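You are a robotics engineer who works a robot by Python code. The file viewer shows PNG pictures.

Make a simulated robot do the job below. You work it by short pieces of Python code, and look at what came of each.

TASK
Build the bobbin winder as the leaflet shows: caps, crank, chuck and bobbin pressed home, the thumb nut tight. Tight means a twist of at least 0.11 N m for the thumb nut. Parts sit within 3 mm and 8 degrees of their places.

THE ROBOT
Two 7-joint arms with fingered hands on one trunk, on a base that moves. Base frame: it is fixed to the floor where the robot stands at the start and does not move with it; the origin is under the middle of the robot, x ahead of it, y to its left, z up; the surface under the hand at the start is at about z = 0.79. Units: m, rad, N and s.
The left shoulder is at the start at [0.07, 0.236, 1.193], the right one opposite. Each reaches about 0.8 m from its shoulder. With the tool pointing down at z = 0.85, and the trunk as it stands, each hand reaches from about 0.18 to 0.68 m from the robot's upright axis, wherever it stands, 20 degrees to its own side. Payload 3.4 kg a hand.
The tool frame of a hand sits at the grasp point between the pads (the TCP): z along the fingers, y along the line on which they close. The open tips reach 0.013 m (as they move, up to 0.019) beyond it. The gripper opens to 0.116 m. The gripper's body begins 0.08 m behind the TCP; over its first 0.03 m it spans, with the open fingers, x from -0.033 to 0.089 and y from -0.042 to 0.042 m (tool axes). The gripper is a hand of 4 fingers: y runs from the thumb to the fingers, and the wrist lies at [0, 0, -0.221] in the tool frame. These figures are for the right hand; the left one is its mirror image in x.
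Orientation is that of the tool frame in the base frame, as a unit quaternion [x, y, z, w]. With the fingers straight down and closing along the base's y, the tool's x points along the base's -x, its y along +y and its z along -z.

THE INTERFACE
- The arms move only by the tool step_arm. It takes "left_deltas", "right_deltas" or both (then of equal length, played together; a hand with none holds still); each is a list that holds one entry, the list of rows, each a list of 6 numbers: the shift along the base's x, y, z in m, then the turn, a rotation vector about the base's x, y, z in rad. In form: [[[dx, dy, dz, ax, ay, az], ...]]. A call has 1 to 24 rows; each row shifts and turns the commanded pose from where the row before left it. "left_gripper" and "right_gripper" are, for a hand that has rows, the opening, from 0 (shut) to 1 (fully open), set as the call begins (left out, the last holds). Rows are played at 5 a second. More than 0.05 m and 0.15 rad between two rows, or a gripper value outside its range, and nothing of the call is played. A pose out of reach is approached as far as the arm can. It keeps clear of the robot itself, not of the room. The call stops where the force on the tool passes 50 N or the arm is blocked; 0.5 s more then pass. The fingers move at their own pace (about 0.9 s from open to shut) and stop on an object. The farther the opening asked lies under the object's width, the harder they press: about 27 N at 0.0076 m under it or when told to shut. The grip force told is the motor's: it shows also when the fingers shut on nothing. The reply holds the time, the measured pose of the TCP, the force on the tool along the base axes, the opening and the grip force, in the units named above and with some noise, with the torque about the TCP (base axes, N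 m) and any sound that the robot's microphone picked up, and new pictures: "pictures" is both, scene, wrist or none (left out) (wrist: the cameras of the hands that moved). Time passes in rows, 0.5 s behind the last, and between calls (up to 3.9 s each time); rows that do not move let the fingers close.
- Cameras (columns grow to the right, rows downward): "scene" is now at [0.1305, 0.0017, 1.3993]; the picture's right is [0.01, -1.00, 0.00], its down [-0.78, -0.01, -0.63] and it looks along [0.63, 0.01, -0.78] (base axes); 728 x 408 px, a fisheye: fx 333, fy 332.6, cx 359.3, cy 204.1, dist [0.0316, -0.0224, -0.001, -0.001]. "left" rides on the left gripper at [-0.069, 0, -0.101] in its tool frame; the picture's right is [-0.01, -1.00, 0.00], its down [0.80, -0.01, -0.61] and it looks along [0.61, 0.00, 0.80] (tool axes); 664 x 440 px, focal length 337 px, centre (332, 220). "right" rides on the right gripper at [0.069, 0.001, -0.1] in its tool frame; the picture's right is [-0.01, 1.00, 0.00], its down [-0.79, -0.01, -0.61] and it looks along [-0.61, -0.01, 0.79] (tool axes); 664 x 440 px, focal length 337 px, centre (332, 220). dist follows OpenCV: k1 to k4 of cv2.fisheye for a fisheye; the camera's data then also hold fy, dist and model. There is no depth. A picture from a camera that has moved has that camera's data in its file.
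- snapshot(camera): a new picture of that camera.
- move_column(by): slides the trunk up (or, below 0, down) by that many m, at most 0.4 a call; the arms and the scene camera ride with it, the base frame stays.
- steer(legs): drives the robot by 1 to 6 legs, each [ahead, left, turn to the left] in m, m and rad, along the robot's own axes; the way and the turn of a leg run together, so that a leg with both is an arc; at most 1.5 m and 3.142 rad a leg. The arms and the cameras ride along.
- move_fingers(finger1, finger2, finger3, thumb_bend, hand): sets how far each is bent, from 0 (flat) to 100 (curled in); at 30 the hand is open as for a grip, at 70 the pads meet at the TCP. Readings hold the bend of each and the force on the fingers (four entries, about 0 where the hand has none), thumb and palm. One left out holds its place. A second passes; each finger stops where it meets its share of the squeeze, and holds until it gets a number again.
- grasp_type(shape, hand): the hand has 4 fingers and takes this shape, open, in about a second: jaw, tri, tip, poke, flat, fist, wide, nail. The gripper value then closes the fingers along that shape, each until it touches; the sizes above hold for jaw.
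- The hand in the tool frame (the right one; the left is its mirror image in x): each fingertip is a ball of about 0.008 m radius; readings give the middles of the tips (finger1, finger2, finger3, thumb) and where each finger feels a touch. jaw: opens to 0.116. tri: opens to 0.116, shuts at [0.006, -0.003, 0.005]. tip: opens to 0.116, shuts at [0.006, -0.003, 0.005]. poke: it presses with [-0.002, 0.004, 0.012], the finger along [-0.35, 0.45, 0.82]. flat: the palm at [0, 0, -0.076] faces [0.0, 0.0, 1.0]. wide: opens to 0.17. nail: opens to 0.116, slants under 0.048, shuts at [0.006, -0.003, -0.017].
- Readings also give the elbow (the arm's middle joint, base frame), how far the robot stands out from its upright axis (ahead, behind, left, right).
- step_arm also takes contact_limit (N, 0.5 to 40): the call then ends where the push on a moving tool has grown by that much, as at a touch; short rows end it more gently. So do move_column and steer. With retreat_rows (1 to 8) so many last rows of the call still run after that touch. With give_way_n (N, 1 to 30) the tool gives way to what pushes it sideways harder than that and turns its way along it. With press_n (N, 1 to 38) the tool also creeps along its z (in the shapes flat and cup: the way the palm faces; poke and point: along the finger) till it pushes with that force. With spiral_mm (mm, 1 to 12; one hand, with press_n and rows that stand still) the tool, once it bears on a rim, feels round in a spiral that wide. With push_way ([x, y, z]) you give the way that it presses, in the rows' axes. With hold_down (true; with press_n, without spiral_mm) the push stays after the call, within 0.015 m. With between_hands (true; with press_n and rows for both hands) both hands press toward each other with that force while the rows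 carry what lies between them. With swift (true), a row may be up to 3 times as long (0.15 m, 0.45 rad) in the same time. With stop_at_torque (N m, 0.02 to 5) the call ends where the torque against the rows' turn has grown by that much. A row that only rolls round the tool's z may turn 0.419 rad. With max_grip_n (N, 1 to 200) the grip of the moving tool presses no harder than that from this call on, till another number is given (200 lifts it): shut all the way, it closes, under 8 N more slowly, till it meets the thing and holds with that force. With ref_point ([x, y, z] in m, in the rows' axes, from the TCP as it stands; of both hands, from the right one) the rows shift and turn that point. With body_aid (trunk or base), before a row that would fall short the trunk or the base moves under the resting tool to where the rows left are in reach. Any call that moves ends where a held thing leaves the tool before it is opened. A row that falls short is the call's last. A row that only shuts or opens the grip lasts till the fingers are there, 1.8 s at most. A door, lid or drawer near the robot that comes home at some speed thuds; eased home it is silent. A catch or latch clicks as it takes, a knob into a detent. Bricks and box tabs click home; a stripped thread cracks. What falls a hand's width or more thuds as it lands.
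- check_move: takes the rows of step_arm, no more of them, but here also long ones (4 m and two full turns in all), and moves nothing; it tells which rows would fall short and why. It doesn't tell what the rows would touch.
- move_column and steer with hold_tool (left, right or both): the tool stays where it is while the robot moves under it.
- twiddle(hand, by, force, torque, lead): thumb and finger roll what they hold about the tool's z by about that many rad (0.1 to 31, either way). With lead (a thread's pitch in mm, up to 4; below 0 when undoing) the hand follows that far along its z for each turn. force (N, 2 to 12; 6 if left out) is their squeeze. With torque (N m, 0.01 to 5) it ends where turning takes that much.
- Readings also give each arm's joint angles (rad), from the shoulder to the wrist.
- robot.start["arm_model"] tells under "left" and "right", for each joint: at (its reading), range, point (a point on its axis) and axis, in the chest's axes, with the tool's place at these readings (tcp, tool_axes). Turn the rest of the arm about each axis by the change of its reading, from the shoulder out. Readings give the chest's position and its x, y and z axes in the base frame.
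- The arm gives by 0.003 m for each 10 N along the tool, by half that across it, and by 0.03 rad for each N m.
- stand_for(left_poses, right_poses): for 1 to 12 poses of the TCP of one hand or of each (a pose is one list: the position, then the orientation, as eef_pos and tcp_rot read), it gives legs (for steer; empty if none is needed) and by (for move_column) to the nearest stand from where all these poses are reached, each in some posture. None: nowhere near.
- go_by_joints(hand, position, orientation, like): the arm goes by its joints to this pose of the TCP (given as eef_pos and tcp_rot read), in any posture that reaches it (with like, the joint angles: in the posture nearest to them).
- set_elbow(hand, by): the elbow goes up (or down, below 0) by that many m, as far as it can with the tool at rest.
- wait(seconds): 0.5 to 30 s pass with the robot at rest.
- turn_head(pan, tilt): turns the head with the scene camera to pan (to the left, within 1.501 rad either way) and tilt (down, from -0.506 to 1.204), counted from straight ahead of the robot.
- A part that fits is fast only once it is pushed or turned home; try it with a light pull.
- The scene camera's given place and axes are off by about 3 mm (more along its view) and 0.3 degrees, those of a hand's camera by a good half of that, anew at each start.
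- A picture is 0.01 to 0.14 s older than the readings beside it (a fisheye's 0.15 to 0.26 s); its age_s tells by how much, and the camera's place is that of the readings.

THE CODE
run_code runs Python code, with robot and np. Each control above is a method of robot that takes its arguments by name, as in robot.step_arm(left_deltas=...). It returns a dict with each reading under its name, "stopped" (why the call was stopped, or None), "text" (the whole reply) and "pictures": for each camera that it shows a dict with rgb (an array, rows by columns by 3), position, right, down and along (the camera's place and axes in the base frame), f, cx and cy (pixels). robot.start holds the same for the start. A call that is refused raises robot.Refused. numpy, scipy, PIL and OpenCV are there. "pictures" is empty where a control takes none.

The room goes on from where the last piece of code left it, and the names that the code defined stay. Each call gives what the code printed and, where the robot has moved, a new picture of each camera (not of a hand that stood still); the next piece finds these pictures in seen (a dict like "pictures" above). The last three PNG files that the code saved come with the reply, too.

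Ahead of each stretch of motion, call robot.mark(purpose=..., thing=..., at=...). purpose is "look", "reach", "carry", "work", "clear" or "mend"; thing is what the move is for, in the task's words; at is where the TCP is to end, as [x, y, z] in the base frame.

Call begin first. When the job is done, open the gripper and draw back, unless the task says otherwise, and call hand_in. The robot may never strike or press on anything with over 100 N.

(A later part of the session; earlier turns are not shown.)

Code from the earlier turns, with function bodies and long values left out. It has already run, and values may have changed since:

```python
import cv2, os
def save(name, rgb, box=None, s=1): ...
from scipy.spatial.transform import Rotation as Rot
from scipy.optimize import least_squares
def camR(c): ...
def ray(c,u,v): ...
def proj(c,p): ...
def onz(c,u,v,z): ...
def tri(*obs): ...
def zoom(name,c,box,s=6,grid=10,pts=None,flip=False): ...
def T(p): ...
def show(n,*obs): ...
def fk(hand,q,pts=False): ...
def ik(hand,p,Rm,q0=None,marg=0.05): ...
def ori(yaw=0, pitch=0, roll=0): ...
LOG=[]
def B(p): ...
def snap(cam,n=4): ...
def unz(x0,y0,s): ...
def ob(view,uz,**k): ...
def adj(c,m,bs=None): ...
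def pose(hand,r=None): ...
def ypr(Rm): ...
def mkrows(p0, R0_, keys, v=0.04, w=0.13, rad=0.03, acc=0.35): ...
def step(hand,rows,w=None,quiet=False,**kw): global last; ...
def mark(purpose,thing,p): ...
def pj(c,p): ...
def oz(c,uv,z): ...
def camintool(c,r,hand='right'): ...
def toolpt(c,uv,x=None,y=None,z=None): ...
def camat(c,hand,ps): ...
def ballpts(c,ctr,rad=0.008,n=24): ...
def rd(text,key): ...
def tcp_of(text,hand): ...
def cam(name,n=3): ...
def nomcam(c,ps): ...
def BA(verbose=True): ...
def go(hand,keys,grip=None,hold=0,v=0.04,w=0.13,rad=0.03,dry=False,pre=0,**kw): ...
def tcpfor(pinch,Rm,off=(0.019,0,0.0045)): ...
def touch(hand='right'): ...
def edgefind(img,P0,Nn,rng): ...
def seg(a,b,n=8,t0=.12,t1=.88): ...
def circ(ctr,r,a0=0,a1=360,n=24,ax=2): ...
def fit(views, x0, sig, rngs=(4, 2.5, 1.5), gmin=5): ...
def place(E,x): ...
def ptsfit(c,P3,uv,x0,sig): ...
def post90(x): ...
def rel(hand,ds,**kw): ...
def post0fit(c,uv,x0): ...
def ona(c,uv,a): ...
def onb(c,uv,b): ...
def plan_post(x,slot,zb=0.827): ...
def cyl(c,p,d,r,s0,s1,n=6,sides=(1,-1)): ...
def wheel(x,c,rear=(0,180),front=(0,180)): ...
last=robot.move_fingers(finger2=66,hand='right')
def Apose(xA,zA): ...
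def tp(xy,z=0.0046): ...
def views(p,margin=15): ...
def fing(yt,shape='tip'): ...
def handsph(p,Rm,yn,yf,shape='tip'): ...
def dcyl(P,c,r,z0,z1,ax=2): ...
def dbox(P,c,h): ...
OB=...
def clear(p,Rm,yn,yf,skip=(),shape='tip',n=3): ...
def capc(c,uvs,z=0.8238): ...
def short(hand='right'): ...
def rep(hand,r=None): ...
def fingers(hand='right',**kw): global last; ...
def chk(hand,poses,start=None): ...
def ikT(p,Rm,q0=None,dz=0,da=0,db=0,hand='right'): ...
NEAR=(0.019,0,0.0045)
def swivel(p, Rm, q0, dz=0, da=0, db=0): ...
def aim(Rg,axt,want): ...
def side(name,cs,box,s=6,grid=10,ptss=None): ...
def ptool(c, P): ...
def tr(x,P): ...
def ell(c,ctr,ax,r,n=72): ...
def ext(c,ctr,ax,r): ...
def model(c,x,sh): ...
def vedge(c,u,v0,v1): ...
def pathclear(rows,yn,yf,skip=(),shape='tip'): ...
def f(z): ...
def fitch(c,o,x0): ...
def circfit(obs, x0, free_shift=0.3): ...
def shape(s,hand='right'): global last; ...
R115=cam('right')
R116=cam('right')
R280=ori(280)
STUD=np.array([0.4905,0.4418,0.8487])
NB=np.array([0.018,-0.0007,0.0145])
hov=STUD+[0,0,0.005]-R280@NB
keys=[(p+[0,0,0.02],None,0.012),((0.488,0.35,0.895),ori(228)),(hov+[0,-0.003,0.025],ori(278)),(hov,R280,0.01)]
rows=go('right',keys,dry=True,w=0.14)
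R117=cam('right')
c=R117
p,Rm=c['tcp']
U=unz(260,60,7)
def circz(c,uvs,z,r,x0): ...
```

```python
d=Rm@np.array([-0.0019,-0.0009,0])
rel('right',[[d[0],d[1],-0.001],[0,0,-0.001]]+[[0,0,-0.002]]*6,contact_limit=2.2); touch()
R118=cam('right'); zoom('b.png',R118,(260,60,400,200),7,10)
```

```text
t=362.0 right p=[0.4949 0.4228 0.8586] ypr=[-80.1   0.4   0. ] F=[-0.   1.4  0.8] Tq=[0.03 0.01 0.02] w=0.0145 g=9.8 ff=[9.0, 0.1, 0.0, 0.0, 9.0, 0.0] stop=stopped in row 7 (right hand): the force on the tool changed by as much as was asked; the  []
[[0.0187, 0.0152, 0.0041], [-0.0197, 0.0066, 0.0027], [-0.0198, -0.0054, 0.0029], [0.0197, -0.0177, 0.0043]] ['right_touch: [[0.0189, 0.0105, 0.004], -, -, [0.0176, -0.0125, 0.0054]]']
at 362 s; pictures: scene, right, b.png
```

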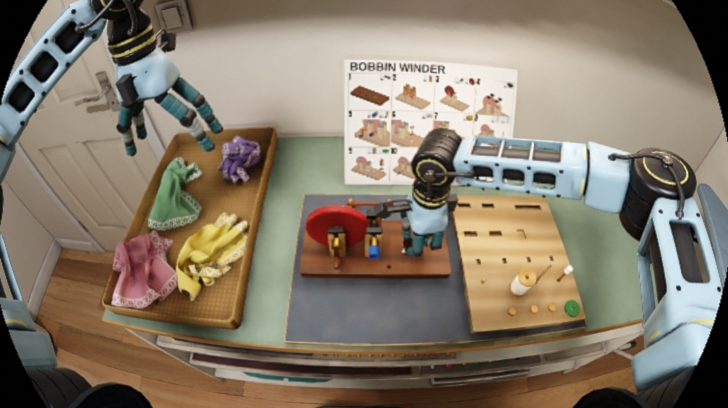

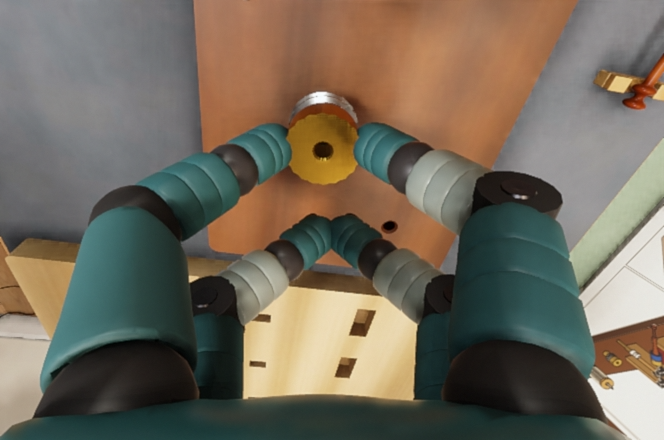

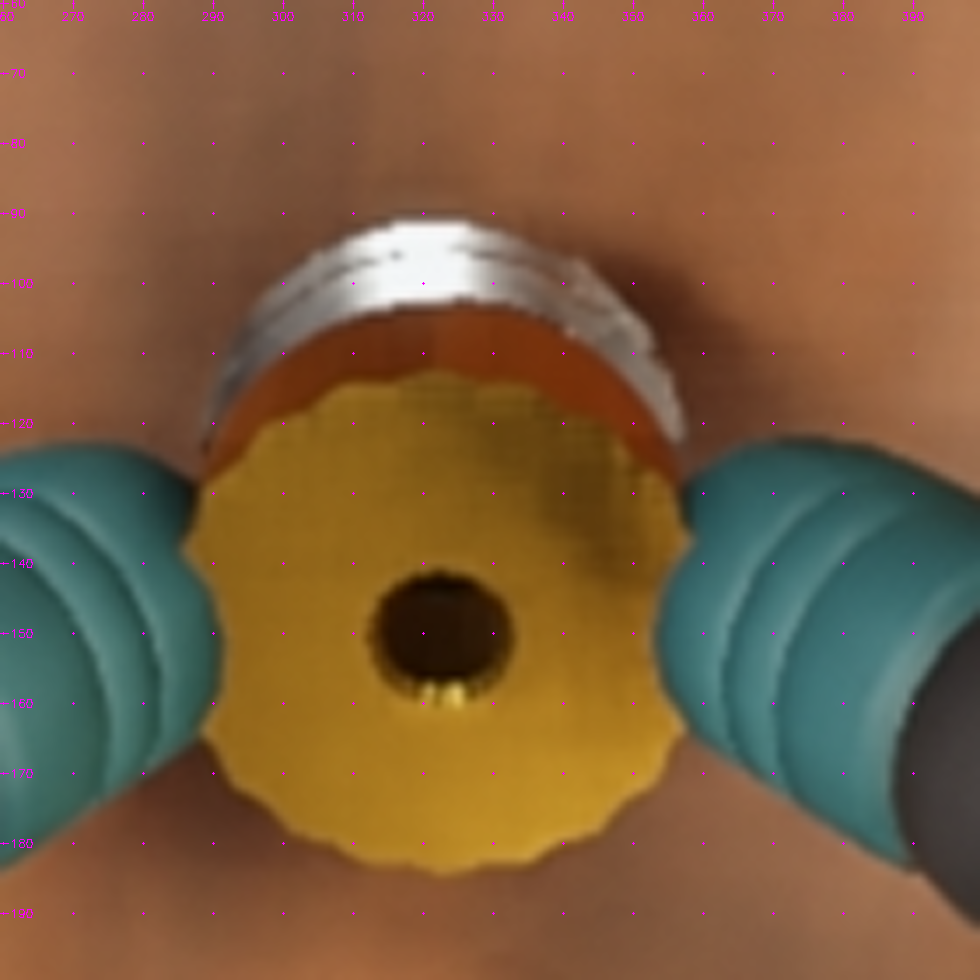

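```python
mark('work','thumb nut',(0.4949,0.4228,0.856))
def twid(**kw):
    global last
    last=robot.twiddle(hand='right',**kw); LOG.append(last['text']); rep('right'); touch(); return last
twid(by=3.14,force=6,torque=0.06,lead=1.0)
R119=cam('right'); zoom('b.png',R119,(260,60,400,200),7,10)
```

```text
t=374.1 right p=[0.4923 0.4234 0.8584] ypr=[-93.8  -0.4  -0.3] F=[-3.8  1.2  0.7] Tq=[0.   0.04 0.07] w=0.0241 g=0.0 ff=[0.1, 0.0, 0.1, 0.0, 3.5, 0.0] stop=the twist at the wrist rose to the torque asked for ['fingers rolled: 0.262', 'strokes: 2']
[[0.0188, 0.0203, 0.005], [-0.0188, 0.0204, 0.0042], [-0.0186, -0.0186, 0.0043], [0.0186, -0.0209, 0.0045]] ['right_touch: [-, -, -, [0.0183, -0.0148, 0.0048]]']
at 374 s; pictures: scene, right, b.png
```

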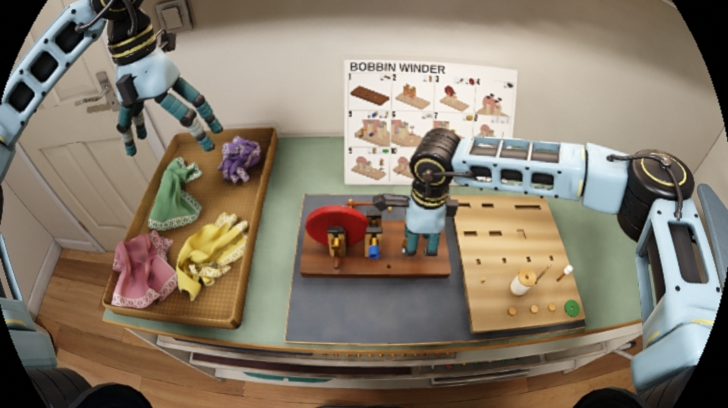

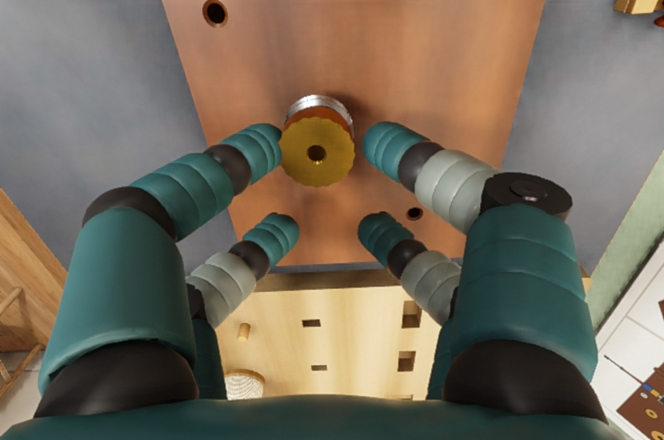

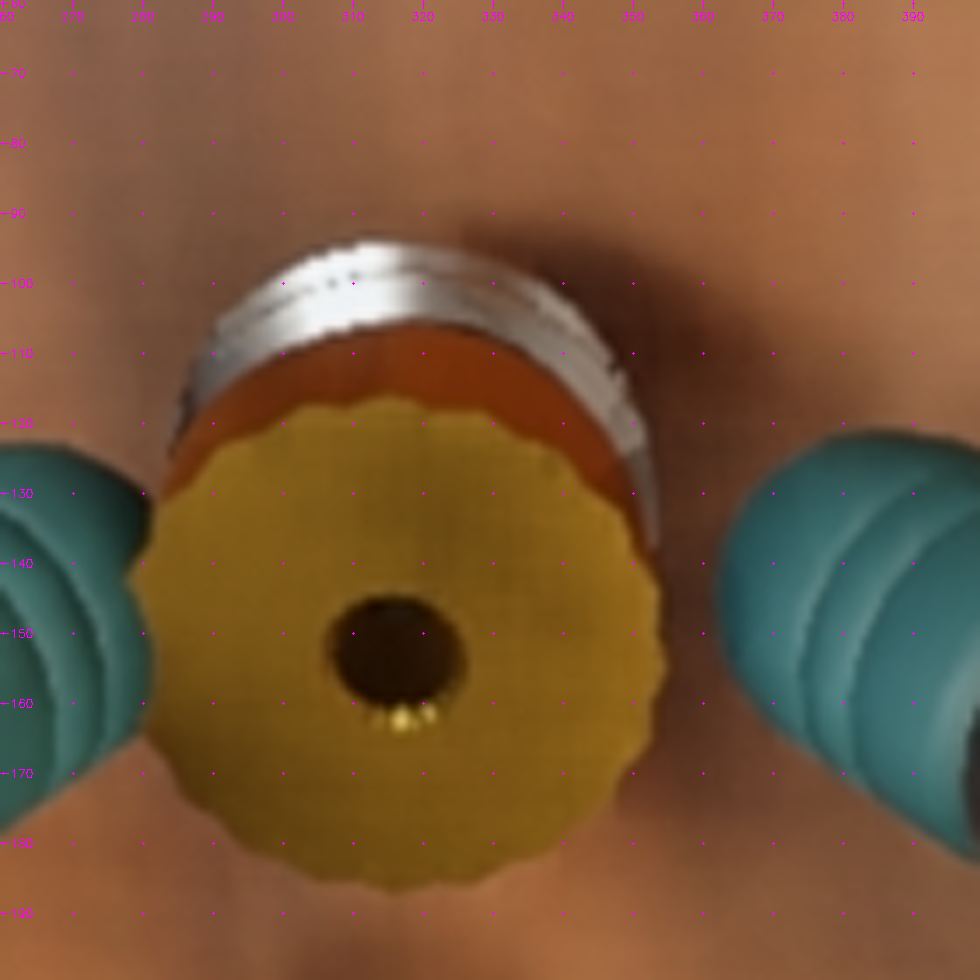

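```python
c=R119; p,Rm=c['tcp']
NA=oz(c,(316.2,153.7),0.8562); print('nut axis',NA,Rm.T@(NA-p),'dia',np.linalg.norm(oz(c,(354.8,154),0.8562)-NA)*2)
for yaw in (212,215,315,318):
    Rk=ori(yaw); print(yaw,[clear(tcpfor((NA[0],NA[1],0.851),Rk,NEAR),Rk,y,y,['stud','collar','discs','board'],'tip',1) for y in (0.0235,0.018)])
def yawof(Rm): return ypr(Rm)[0]%360
def swing(yaw1,axis,z1,n=None,pre=0,hold=0,rate=0.145,**kw):
    p,Rm=pose('right'); y0=yawof(Rm); n=n or int(np.ceil(abs(np.radians(yaw1-y0))/rate))
    o0=p+Rm@NEAR; o1=np.array([axis[0],axis[1],z1]); rows=[]; P0,Ra=p,Rm
    tilt=Rot.from_matrix(ori(y0)@Rm.T).as_rotvec()
    for i in range(1,n+1):
        f=i/n; g=min(1,2*f) if kw.get('w') and kw['w']>0.028 else f
        Rk=Rot.from_euler('z',(yaw1-y0)*f,degrees=True).as_matrix()@Rot.from_rotvec(tilt*f).as_matrix()@Rm
        Pk=tcpfor(o0+(o1-o0)*g,Rk,NEAR); rows.append(np.r_[B(Pk-P0),B(Rot.from_matrix(Rk@Ra.T).as_rotvec())]); P0,Ra=Pk,Rk
    return step('right',np.r_[np.zeros((pre,6)),rows,np.zeros((hold,6))],**kw)
mark('mend','thumb nut',tcpfor((NA[0],NA[1],0.8515),ori(315),NEAR))
swing(315,NA,0.8515,pre=1,w=0.032)
R120=cam('right'); zoom('b.png',R120,(260,70,400,210),7,10)
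```

```text
nut axis [0.4901 0.4407 0.8562] [ 0.0171 -0.0033  0.0021] dia 0.025433266841621432
212 [[(7.6, 'chuck', 'near-')], [(11.3, 'chuck', 'near-')]]
215 [[(9.0, 'chuck', 'near-')], [(12.6, 'chuck', 'near-')]]
315 [[(8.5, 's3', 'near+')], [(11.6, 's3', 'near+')]]
318 [[(6.7, 's3', 'near+')], [(10.0, 's3', 'near+')]]
t=376.4 right p=[0.5053 0.4275 0.8552] ypr=[-44.8  -0.2   0. ] F=[0.7 0.5 0.6] Tq=[-0.04  0.    0.  ] w=0.0312 g=0.0 ff=[0.0, 0.0, 0.1, 0.1, 0.0, 0.1] stop= []
at 376 s; pictures: scene, right, b.png
```

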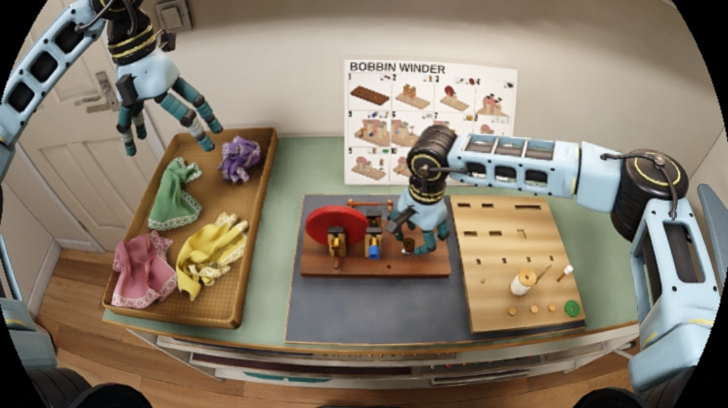

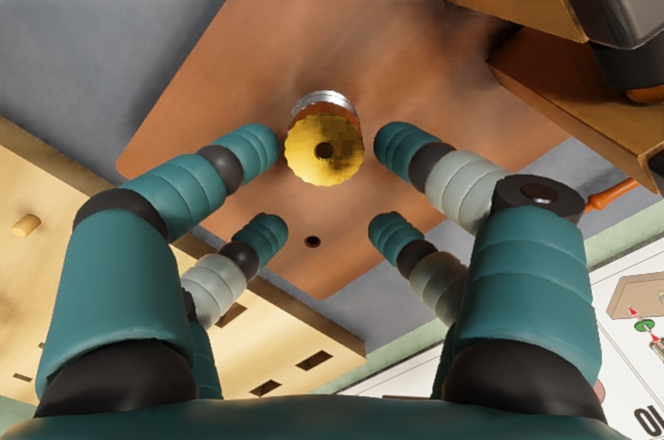

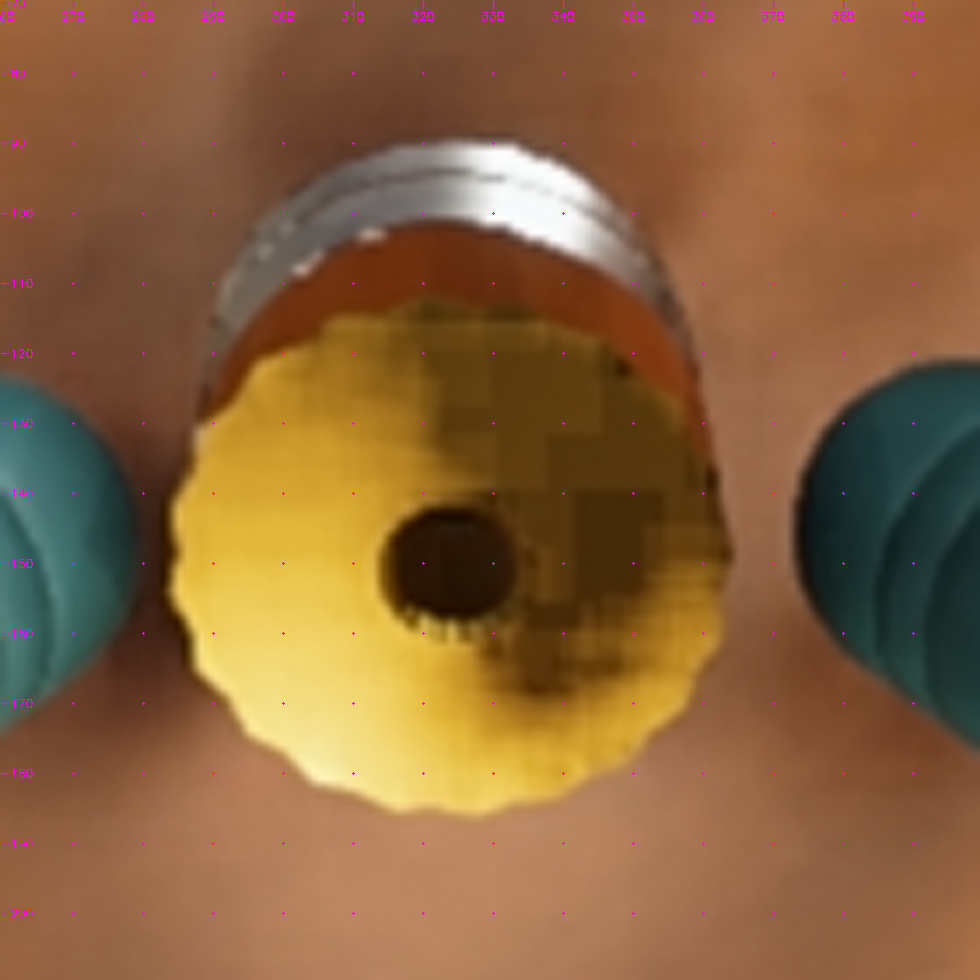

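```python
c=R120; p,Rm=c['tcp']; NA2=oz(c,(324,151),0.856); print(NA2,Rm.T@(NA2-p))
def tqax(axis):
    p,Rm=pose('right'); F=T(last['right_ft_force']); M=T(last['right_torque'])+np.cross(p-np.r_[axis[:2],p[2]],F); return round(float(M[2]),3)
mark('work','thumb nut',tcpfor((NA2[0],NA2[1],0.851),ori(214),NEAR))
step('right',np.zeros((4,6)),0.020,max_grip_n=8); touch(); print(tqax(NA2))
ff=last['right_finger forces']
if min(ff[0],ff[4])>3:
    p,Rm=pose('right'); o=p+Rm@NEAR
    swing(214,o,o[2]-0.0004,stop_at_torque=0.15); touch(); print(tqax(NA2))
R121=cam('right'); zoom('b.png',R121,(260,70,400,210),7,10)
```

```text
[0.4911 0.4407 0.856 ] [ 0.0194 -0.0007 -0.0007]
t=378.1 right p=[0.5051 0.4276 0.8555] ypr=[-45.   -0.3   0.2] F=[-1.2  0.3  0.1] Tq=[-0.01 -0.02 -0.01] w=0.0206 g=2.8 ff=[2.1, 0.0, 0.1, 0.1, 3.3, 0.0] stop= []
[[0.019, 0.0182, 0.0038], [-0.0191, 0.0151, 0.0028], [-0.019, -0.0148, 0.0032], [0.0193, -0.0192, 0.0047]] ['right_touch: [[0.0196, 0.0112, 0.0043], -, -, [0.0177, -0.0128, 0.0047]]']
-0.022
at 378 s; pictures: scene, right, b.png
```

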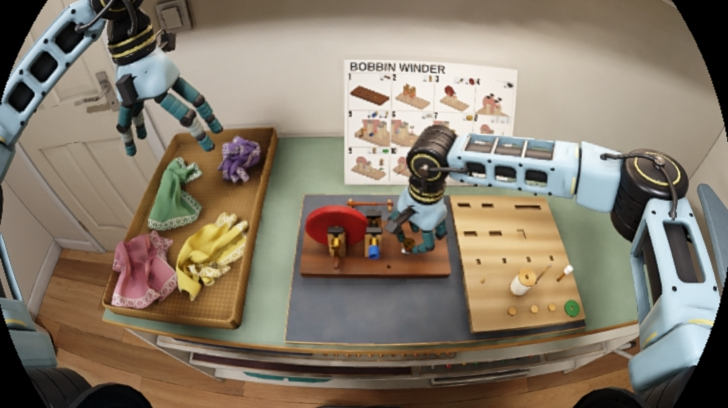

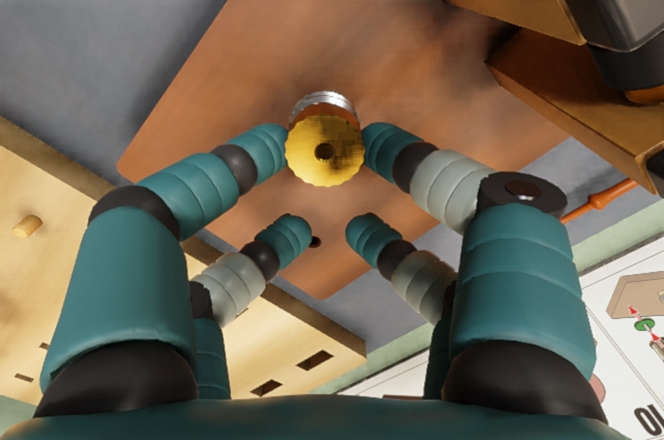

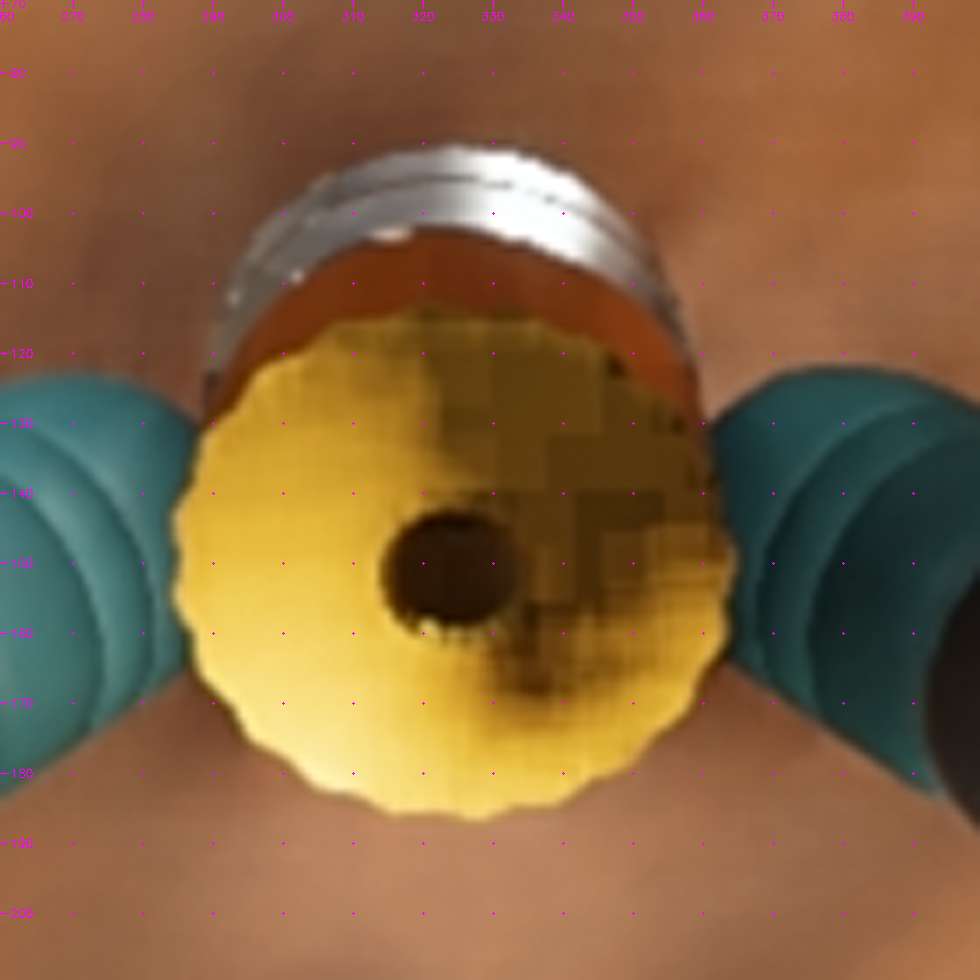

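```python
p,Rm=pose('right'); o=p+Rm@NEAR
swing(214,o,o[2]-0.0004,pre=2,w=0.015,max_grip_n=8,stop_at_torque=0.15); touch(); print(tqax(NA2))
R121=cam('right'); zoom('b.png',R121,(260,70,400,210),7,10)
```

```text
t=381.7 right p=[0.4731 0.4309 0.8558] ypr=[-146.2   -0.2   -0.8] F=[-3.3 -0.4 -0.4] Tq=[0.01 0.01 0.08] w=0.0197 g=7.3 ff=[6.5, 0.0, 0.0, 0.0, 8.3, 0.1] stop= []
[[0.0202, 0.0175, 0.004], [-0.0194, 0.0072, 0.0013], [-0.0183, -0.0076, 0.0004], [0.0181, -0.0182, 0.0047]] ['right_touch: [[0.019, 0.0115, 0.004], -, -, [0.0184, -0.0119, 0.0045]]']
0.055
at 382 s; pictures: scene, right, b.png
```

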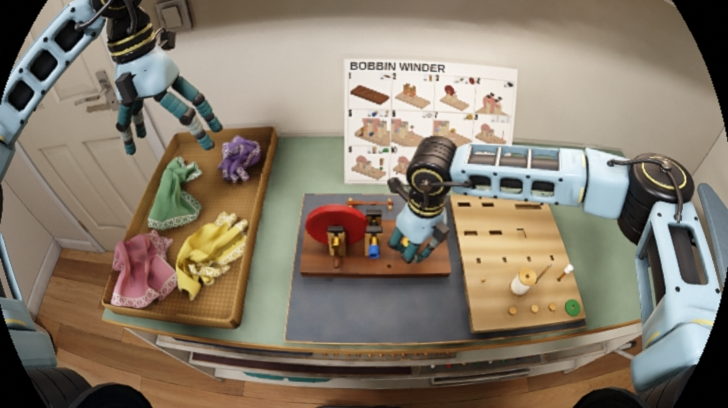

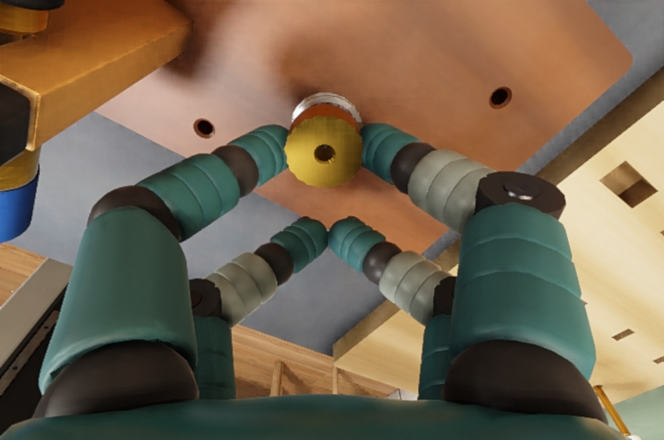

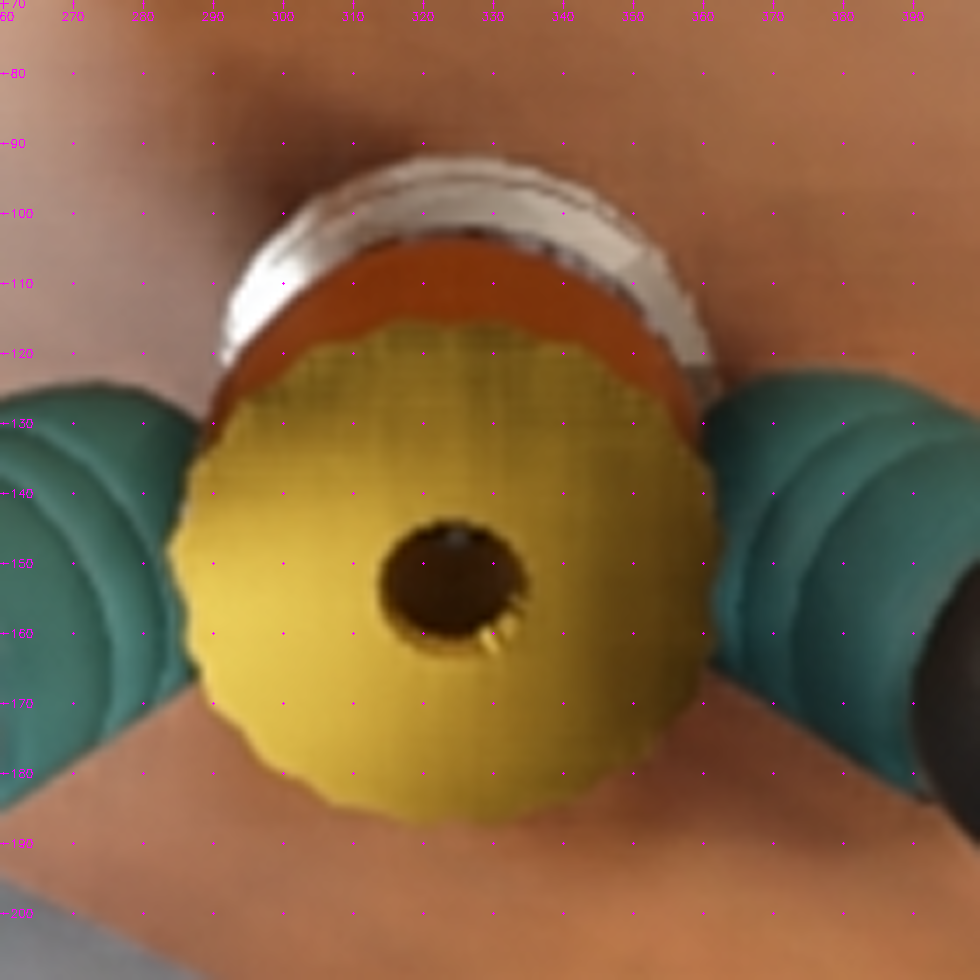

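```python
NAX=np.array([0.4906,0.4410]); ZN=0.8508
def stroke(z,tq=0.15,grip=8,y1=214):
    swing(315,NAX,z,pre=2,w=0.032)
    c0=cam('right',2)
    p,Rm=pose('right'); o=p+Rm@NEAR
    swing(y1,o,o[2]-0.0004,pre=4,w=0.015,max_grip_n=grip,stop_at_torque=tq); print('torque about stud',tqax(NAX))
    return c0,cam('right',2)
ST=[(R120,R121)]
ST.append(stroke(ZN))
side('b.png',[ST[0][0],ST[-1][0],ST[-1][1]],(275,80,375,195),5)
```

```text
t=385.9 right p=[0.5067 0.4253 0.8534] ypr=[-44.8  -0.6  -0.1] F=[-0.9 -1.2 -0.2] Tq=[-0.03 -0.02  0.02] w=0.0332 g=0.1 ff=[0.1, 0.0, 0.1, 0.0, 0.0, 0.0] stop= []
t=391.6 right p=[0.4723 0.4297 0.8547] ypr=[-145.6   -0.3   -0.4] F=[-10.9  -2.2   0.9] Tq=[0.06 0.05 0.13] w=0.0176 g=8.4 ff=[6.3, 0.0, 0.0, 0.0, 11.3, 0.1] stop= []
torque about stud 0.048
at 392 s; pictures: scene, b.png
```

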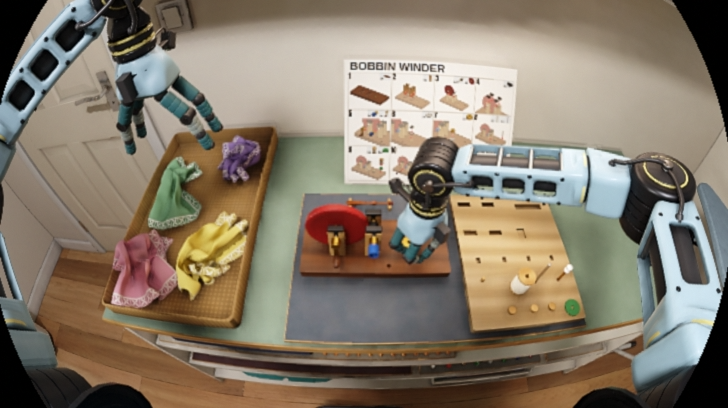

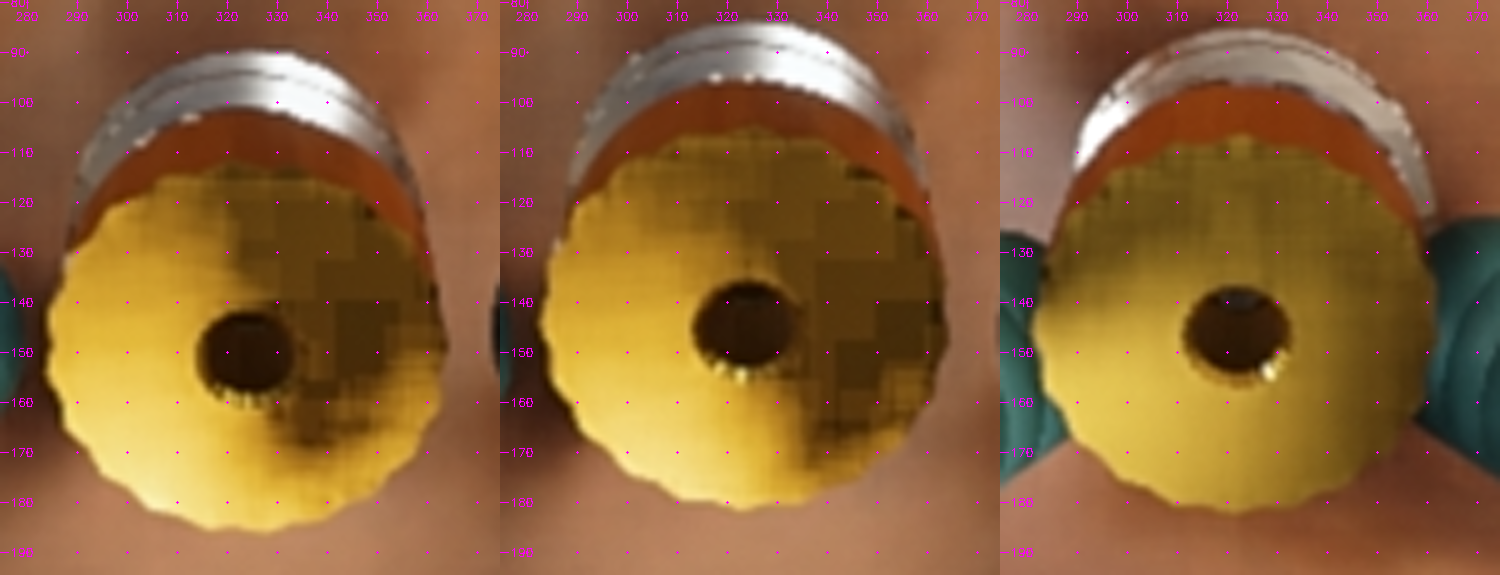

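```python
def nuthole(c):
    g=c['rgb'][125:180,295:355].astype(float).sum(2); g=cv2.GaussianBlur(g,(0,0),0.8)
    yy,xx=np.mgrid[0:g.shape[0],0:g.shape[1]]; best=None
    L=np.log(g+30)
    for v in np.arange(12,43,0.5):
        for u in np.arange(14,46,0.5):
            r=np.hypot((xx-u)/1.08,(yy-v)/0.96); s=L[(r>10)&(r<12.5)].mean()-L[(r<8.3)&(r>4.5)].mean()
            if best is None or s>best[0]: best=(s,u,v)
    return best[1]+295,best[2]+125+0.6
for c in (R120,ST[1][0],ST[1][1]): print(nuthole(c))
step('right',np.zeros((2,6)),0.032)
c=cam('right'); uv=nuthole(c); print(uv,oz(c,uv,0.8553),'fh',oz(c,(203,128),0.821),'bh',oz(c,(500,97),0.821))
zoom('b.png',c,(170,60,540,200),3,10)
```

```text
(np.float64(324.0), np.float64(150.6))
(np.float64(323.5), np.float64(145.1))
(np.float64(321.5), np.float64(146.1))
t=394.1 right p=[0.4714 0.4288 0.854 ] ypr=[-145.6   -0.4   -0.5] F=[0.3 0.2 0.7] Tq=[ 0.   -0.01 -0.02] w=0.0325 g=0.1 ff=[0.0, 0.0, 0.1, 0.0, 0.0, 0.0] stop= []
(np.float64(326.0), np.float64(143.6)) [0.4899 0.4413 0.8553] fh [0.4542 0.4784 0.821 ] bh [0.5296 0.3873 0.821 ]
at 394 s; pictures: scene, right, b.png
```

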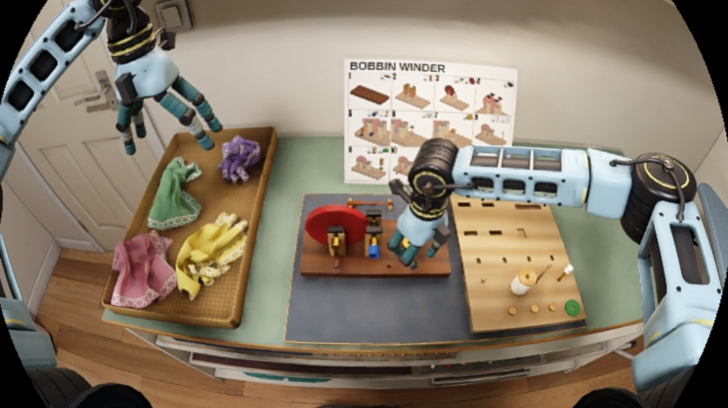

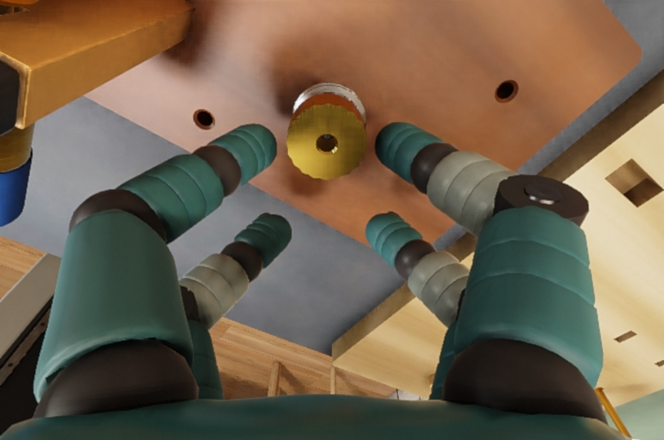

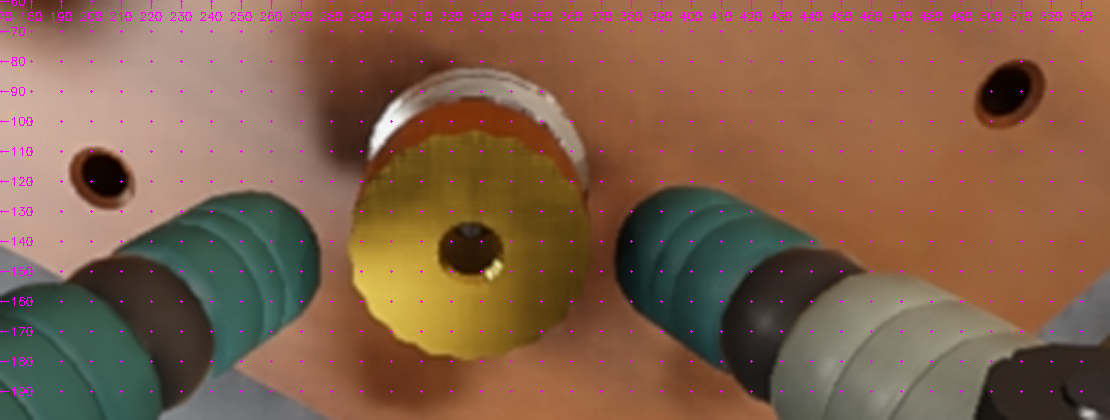

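```python
print('fh',oz(c,(203.7,119),0.821),'bh',oz(c,(506,91),0.821))
def swing2(yaw1,ref,shift,rate=0.145,pre=0,hold=0,n=None,**kw):
    # turn about the tool-frame point ref, which is shifted by shift on the way
    p,Rm=pose('right'); y0=yawof(Rm); n=n or int(np.ceil(abs(np.radians(yaw1-y0))/rate)); o0=p+Rm@ref; rows=[]; P0,Ra=p,Rm
    tilt=Rot.from_matrix(ori(y0)@Rm.T).as_rotvec()*0.5
    for i in range(1,n+1):
        f=i/n; Rk=Rot.from_euler('z',(yaw1-y0)*f,degrees=True).as_matrix()@Rot.from_rotvec(tilt*f).as_matrix()@Rm
        Pk=o0+np.array(shift)*f-Rk@ref; rows.append(np.r_[B(Pk-P0),B(Rot.from_matrix(Rk@Ra.T).as_rotvec())]); P0,Ra=Pk,Rk
    return step('right',np.r_[np.zeros((pre,6)),rows,np.zeros((hold,6))],**kw)
ZT=0.8553
def back():
    p,Rm=pose('right'); o=p+Rm@NEAR
    swing2(315,np.array(NEAR),np.array([0.4911,0.4407,ZT-0.005])-o)
    c=cam('right',2); uv=nuthole(c); q=oz(c,uv,ZT); p,Rm=c['tcp']; ref=Rm.T@(q-p); print('nut',q,ref); return c,ref
def turn(ref,tq=0.15,grip=8,y1=214):
    swing2(y1,ref,(-0.0008,0.0004,-0.0004),pre=4,w=0.015,max_grip_n=grip,stop_at_torque=tq); print('torque about stud',tqax(pose('right')[0]+pose('right')[1]@ref)); return cam('right',2)
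c0,ref=back(); c1=turn(ref); ST.append((c0,c1))
side('b.png',[ST[1][1],c0,c1],(275,80,375,195),5)
```

```text
fh [0.458  0.4795 0.821 ] bh [0.5323 0.3872 0.821 ]
t=397.2 right p=[0.5089 0.4274 0.8569] ypr=[-45.4   0.1   0.4] F=[0.3 0.5 0.6] Tq=[ 0.    0.   -0.02] w=0.0328 g=0.1 ff=[0.1, 0.0, 0.0, 0.0, 0.0, 0.0] stop= []
nut [0.4899 0.4402 0.8553] [ 0.0224 -0.0046  0.0017]
t=403.1 right p=[0.4717 0.4261 0.8562] ypr=[-145.5   -0.2   -0.1] F=[-6.1  0.9  0.2] Tq=[0.   0.08 0.11] w=0.0181 g=8.2 ff=[4.8, 0.0, 0.0, 0.1, 9.6, 0.1] stop= []
torque about stud -0.005
at 403 s; pictures: scene, right, b.png
```

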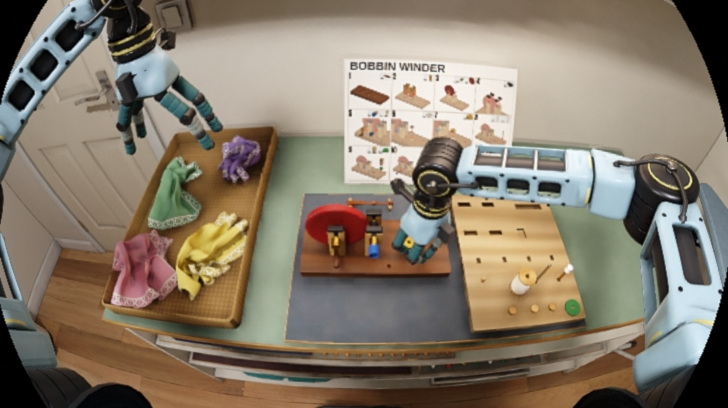

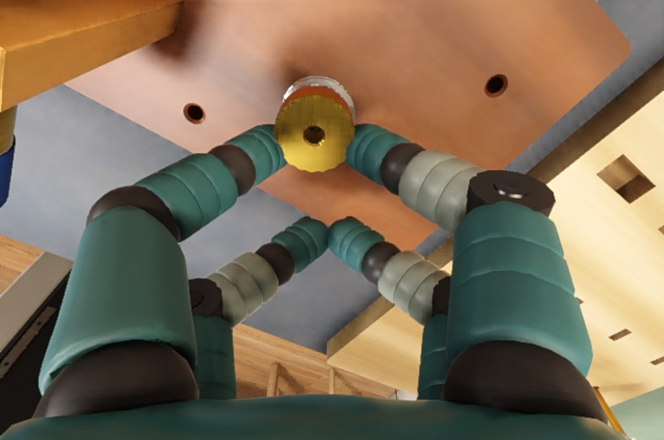

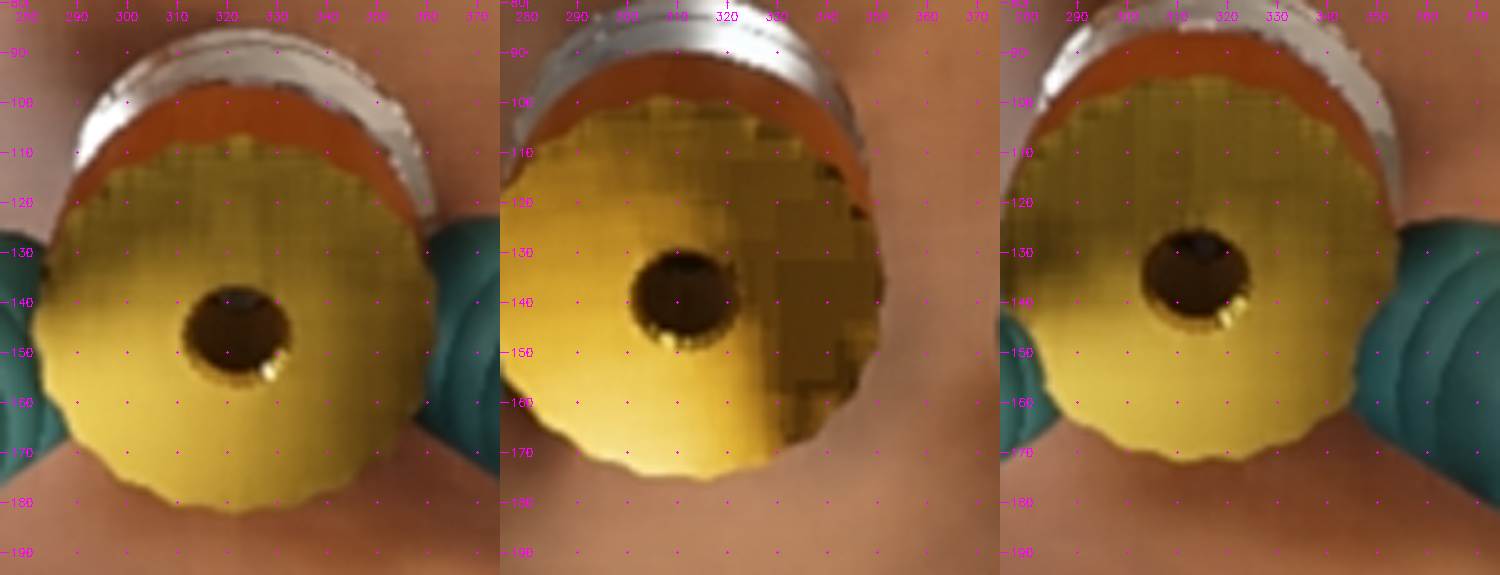

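```python
def back(comp=(-0.003,0,0)):
    step('right',np.zeros((1,6)),0.033)
    p,Rm=pose('right'); o=p+Rm@NEAR
    swing2(315,np.array(NEAR),np.array([0.4905,0.4405,ZT-0.0055])+comp-o)
    c=cam('right',2); uv=nuthole(c); q=oz(c,uv,ZT); p,Rm=c['tcp']; ref=Rm.T@(q-p); print('nut',q,ref); return c,ref
def turn(ref,tq=0.15,grip=8,y1=214,shift=(-0.0008,0.0004,-0.0004)):
    p,Rm=pose('right'); e=Rm@np.array([ref[0]-0.019,ref[1]+0.0003,0]); e[2]=0
    if np.linalg.norm(e)<0.0008: e*=0
    y0=yawof(Rm); n=int(np.ceil(abs(np.radians(y1-y0))/0.145)); rf=ref-Rm.T@e; o0=p+Rm@ref
    rows=[np.r_[B(e),0,0,0]]+[np.zeros(6)]*3; P0,Ra=p+e,Rm
    for i in range(1,n+1):
        f=i/n; Rk=Rot.from_euler('z',(y1-y0)*f,degrees=True).as_matrix()@Rm
        Pk=o0+np.array(shift)*f-Rk@rf; rows.append(np.r_[B(Pk-P0),B(Rot.from_matrix(Rk@Ra.T).as_rotvec())]); P0,Ra=Pk,Rk
    step('right',np.array(rows),0.015,max_grip_n=grip,stop_at_torque=tq)
    c=cam('right',2); q=oz(c,nuthole(c),ZT); print('nut',nuthole(c),'torque about stud',tqax(q)); return c
ZT=0.855
c0,ref=back(); c1=turn(ref); ST.append((c0,c1))
side('b.png',[ST[1][1],c0,c1],(275,80,375,195),5)
```

```text
t=405.5 right p=[0.4719 0.4242 0.8548] ypr=[-145.5   -0.3   -0.2] F=[0.3 0.2 0.5] Tq=[ 0.   -0.03  0.04] w=0.0327 g=0.1 ff=[0.0, 0.0, 0.0, 0.0, 0.0, 0.0] stop= []
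t=408.7 right p=[0.503  0.4266 0.8546] ypr=[-45.2  -0.3   0.2] F=[-0.2 -0.1  0. ] Tq=[ 0.    0.   -0.04] w=0.0327 g=0.0 ff=[0.0, 0.0, 0.0, 0.0, 0.0, 0.0] stop= []
nut [0.4901 0.441  0.855 ] [ 0.0193  0.0009 -0.0003]
t=412.6 right p=[0.4739 0.4322 0.8553] ypr=[-146.3    0.1   -0.2] F=[ 0.1 -0.6  0.8] Tq=[-0.03  0.02  0.01] w=0.0175 g=7.5 ff=[8.6, 0.0, 0.0, 0.0, 6.5, 0.0] stop= []
nut (np.float64(327.0), np.float64(152.6)) torque about stud 0.02
at 413 s; pictures: scene, right, b.png
```

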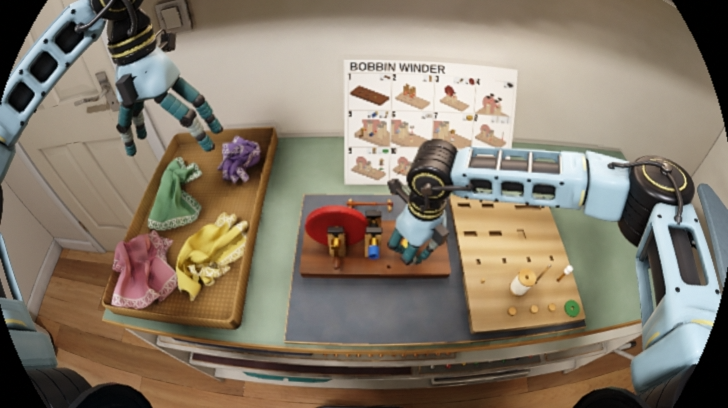

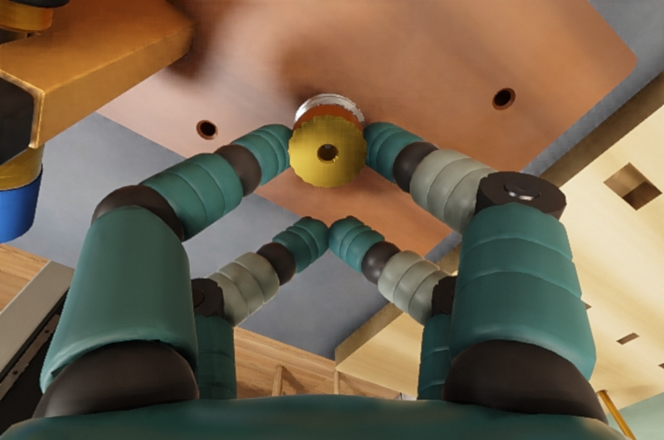

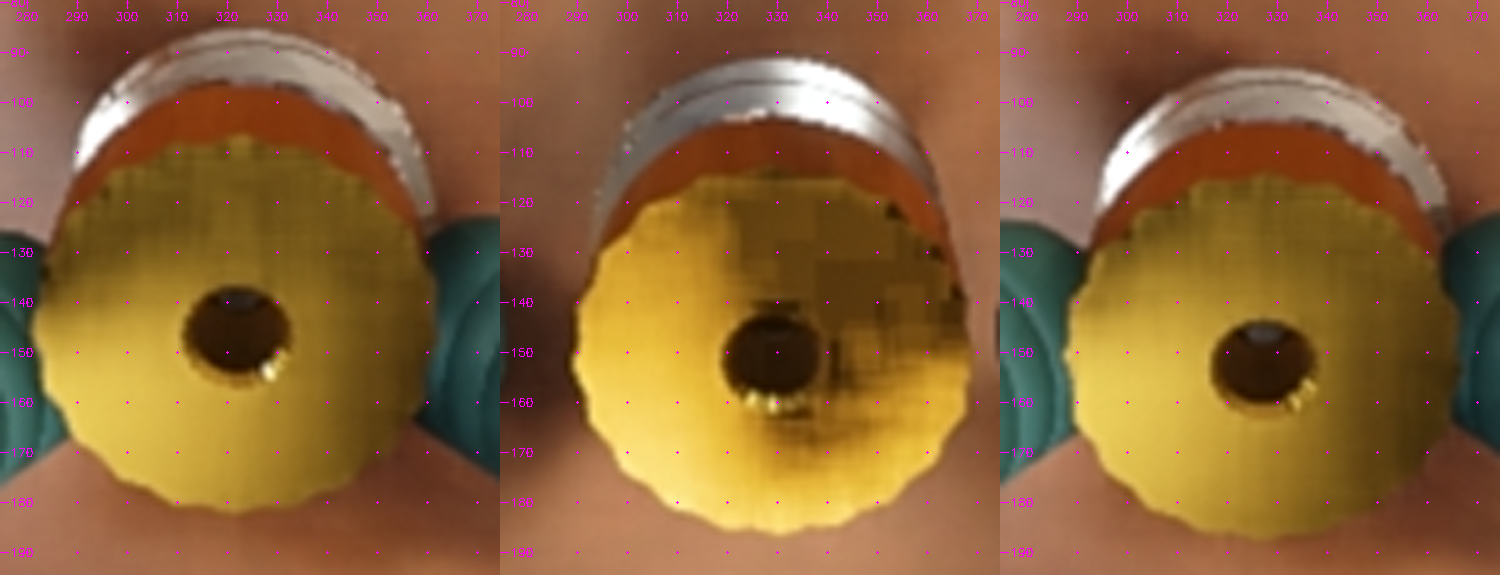

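```python
ZT=0.8543
c0,ref=back(comp=(-0.002,0,0)); c1=turn(ref,tq=0.12); ST.append((c0,c1))
side('b.png',[ST[0][1],ST[-2][1],c1],(275,80,375,195),5)
```

```text
t=413.7 right p=[0.4735 0.4323 0.8551] ypr=[-146.     0.2   -0.1] F=[-0.  -0.7  0.4] Tq=[0.01 0.02 0.01] w=0.0324 g=0.0 ff=[0.0, 0.0, 0.1, 0.0, 0.0, 0.1] stop= []
t=417.0 right p=[0.5031 0.4268 0.8543] ypr=[-45.   -0.4  -0.2] F=[ 0.4 -0.1  0.3] Tq=[-0.   -0.02  0.01] w=0.0329 g=0.0 ff=[0.0, 0.0, 0.0, 0.1, 0.0, 0.0] stop= []
nut [0.4917 0.4414 0.8543] [0.0184 0.0022 0.    ]
t=420.9 right p=[0.4745 0.4308 0.854 ] ypr=[-146.1   -0.    -0. ] F=[-3.6  2.   0.9] Tq=[-0.    0.05  0.06] w=0.0176 g=8.1 ff=[6.2, 0.1, 0.0, 0.0, 9.3, 0.0] stop= []
nut (np.float64(324.0), np.float64(151.6)) torque about stud -0.01
at 421 s; pictures: scene, b.png
```

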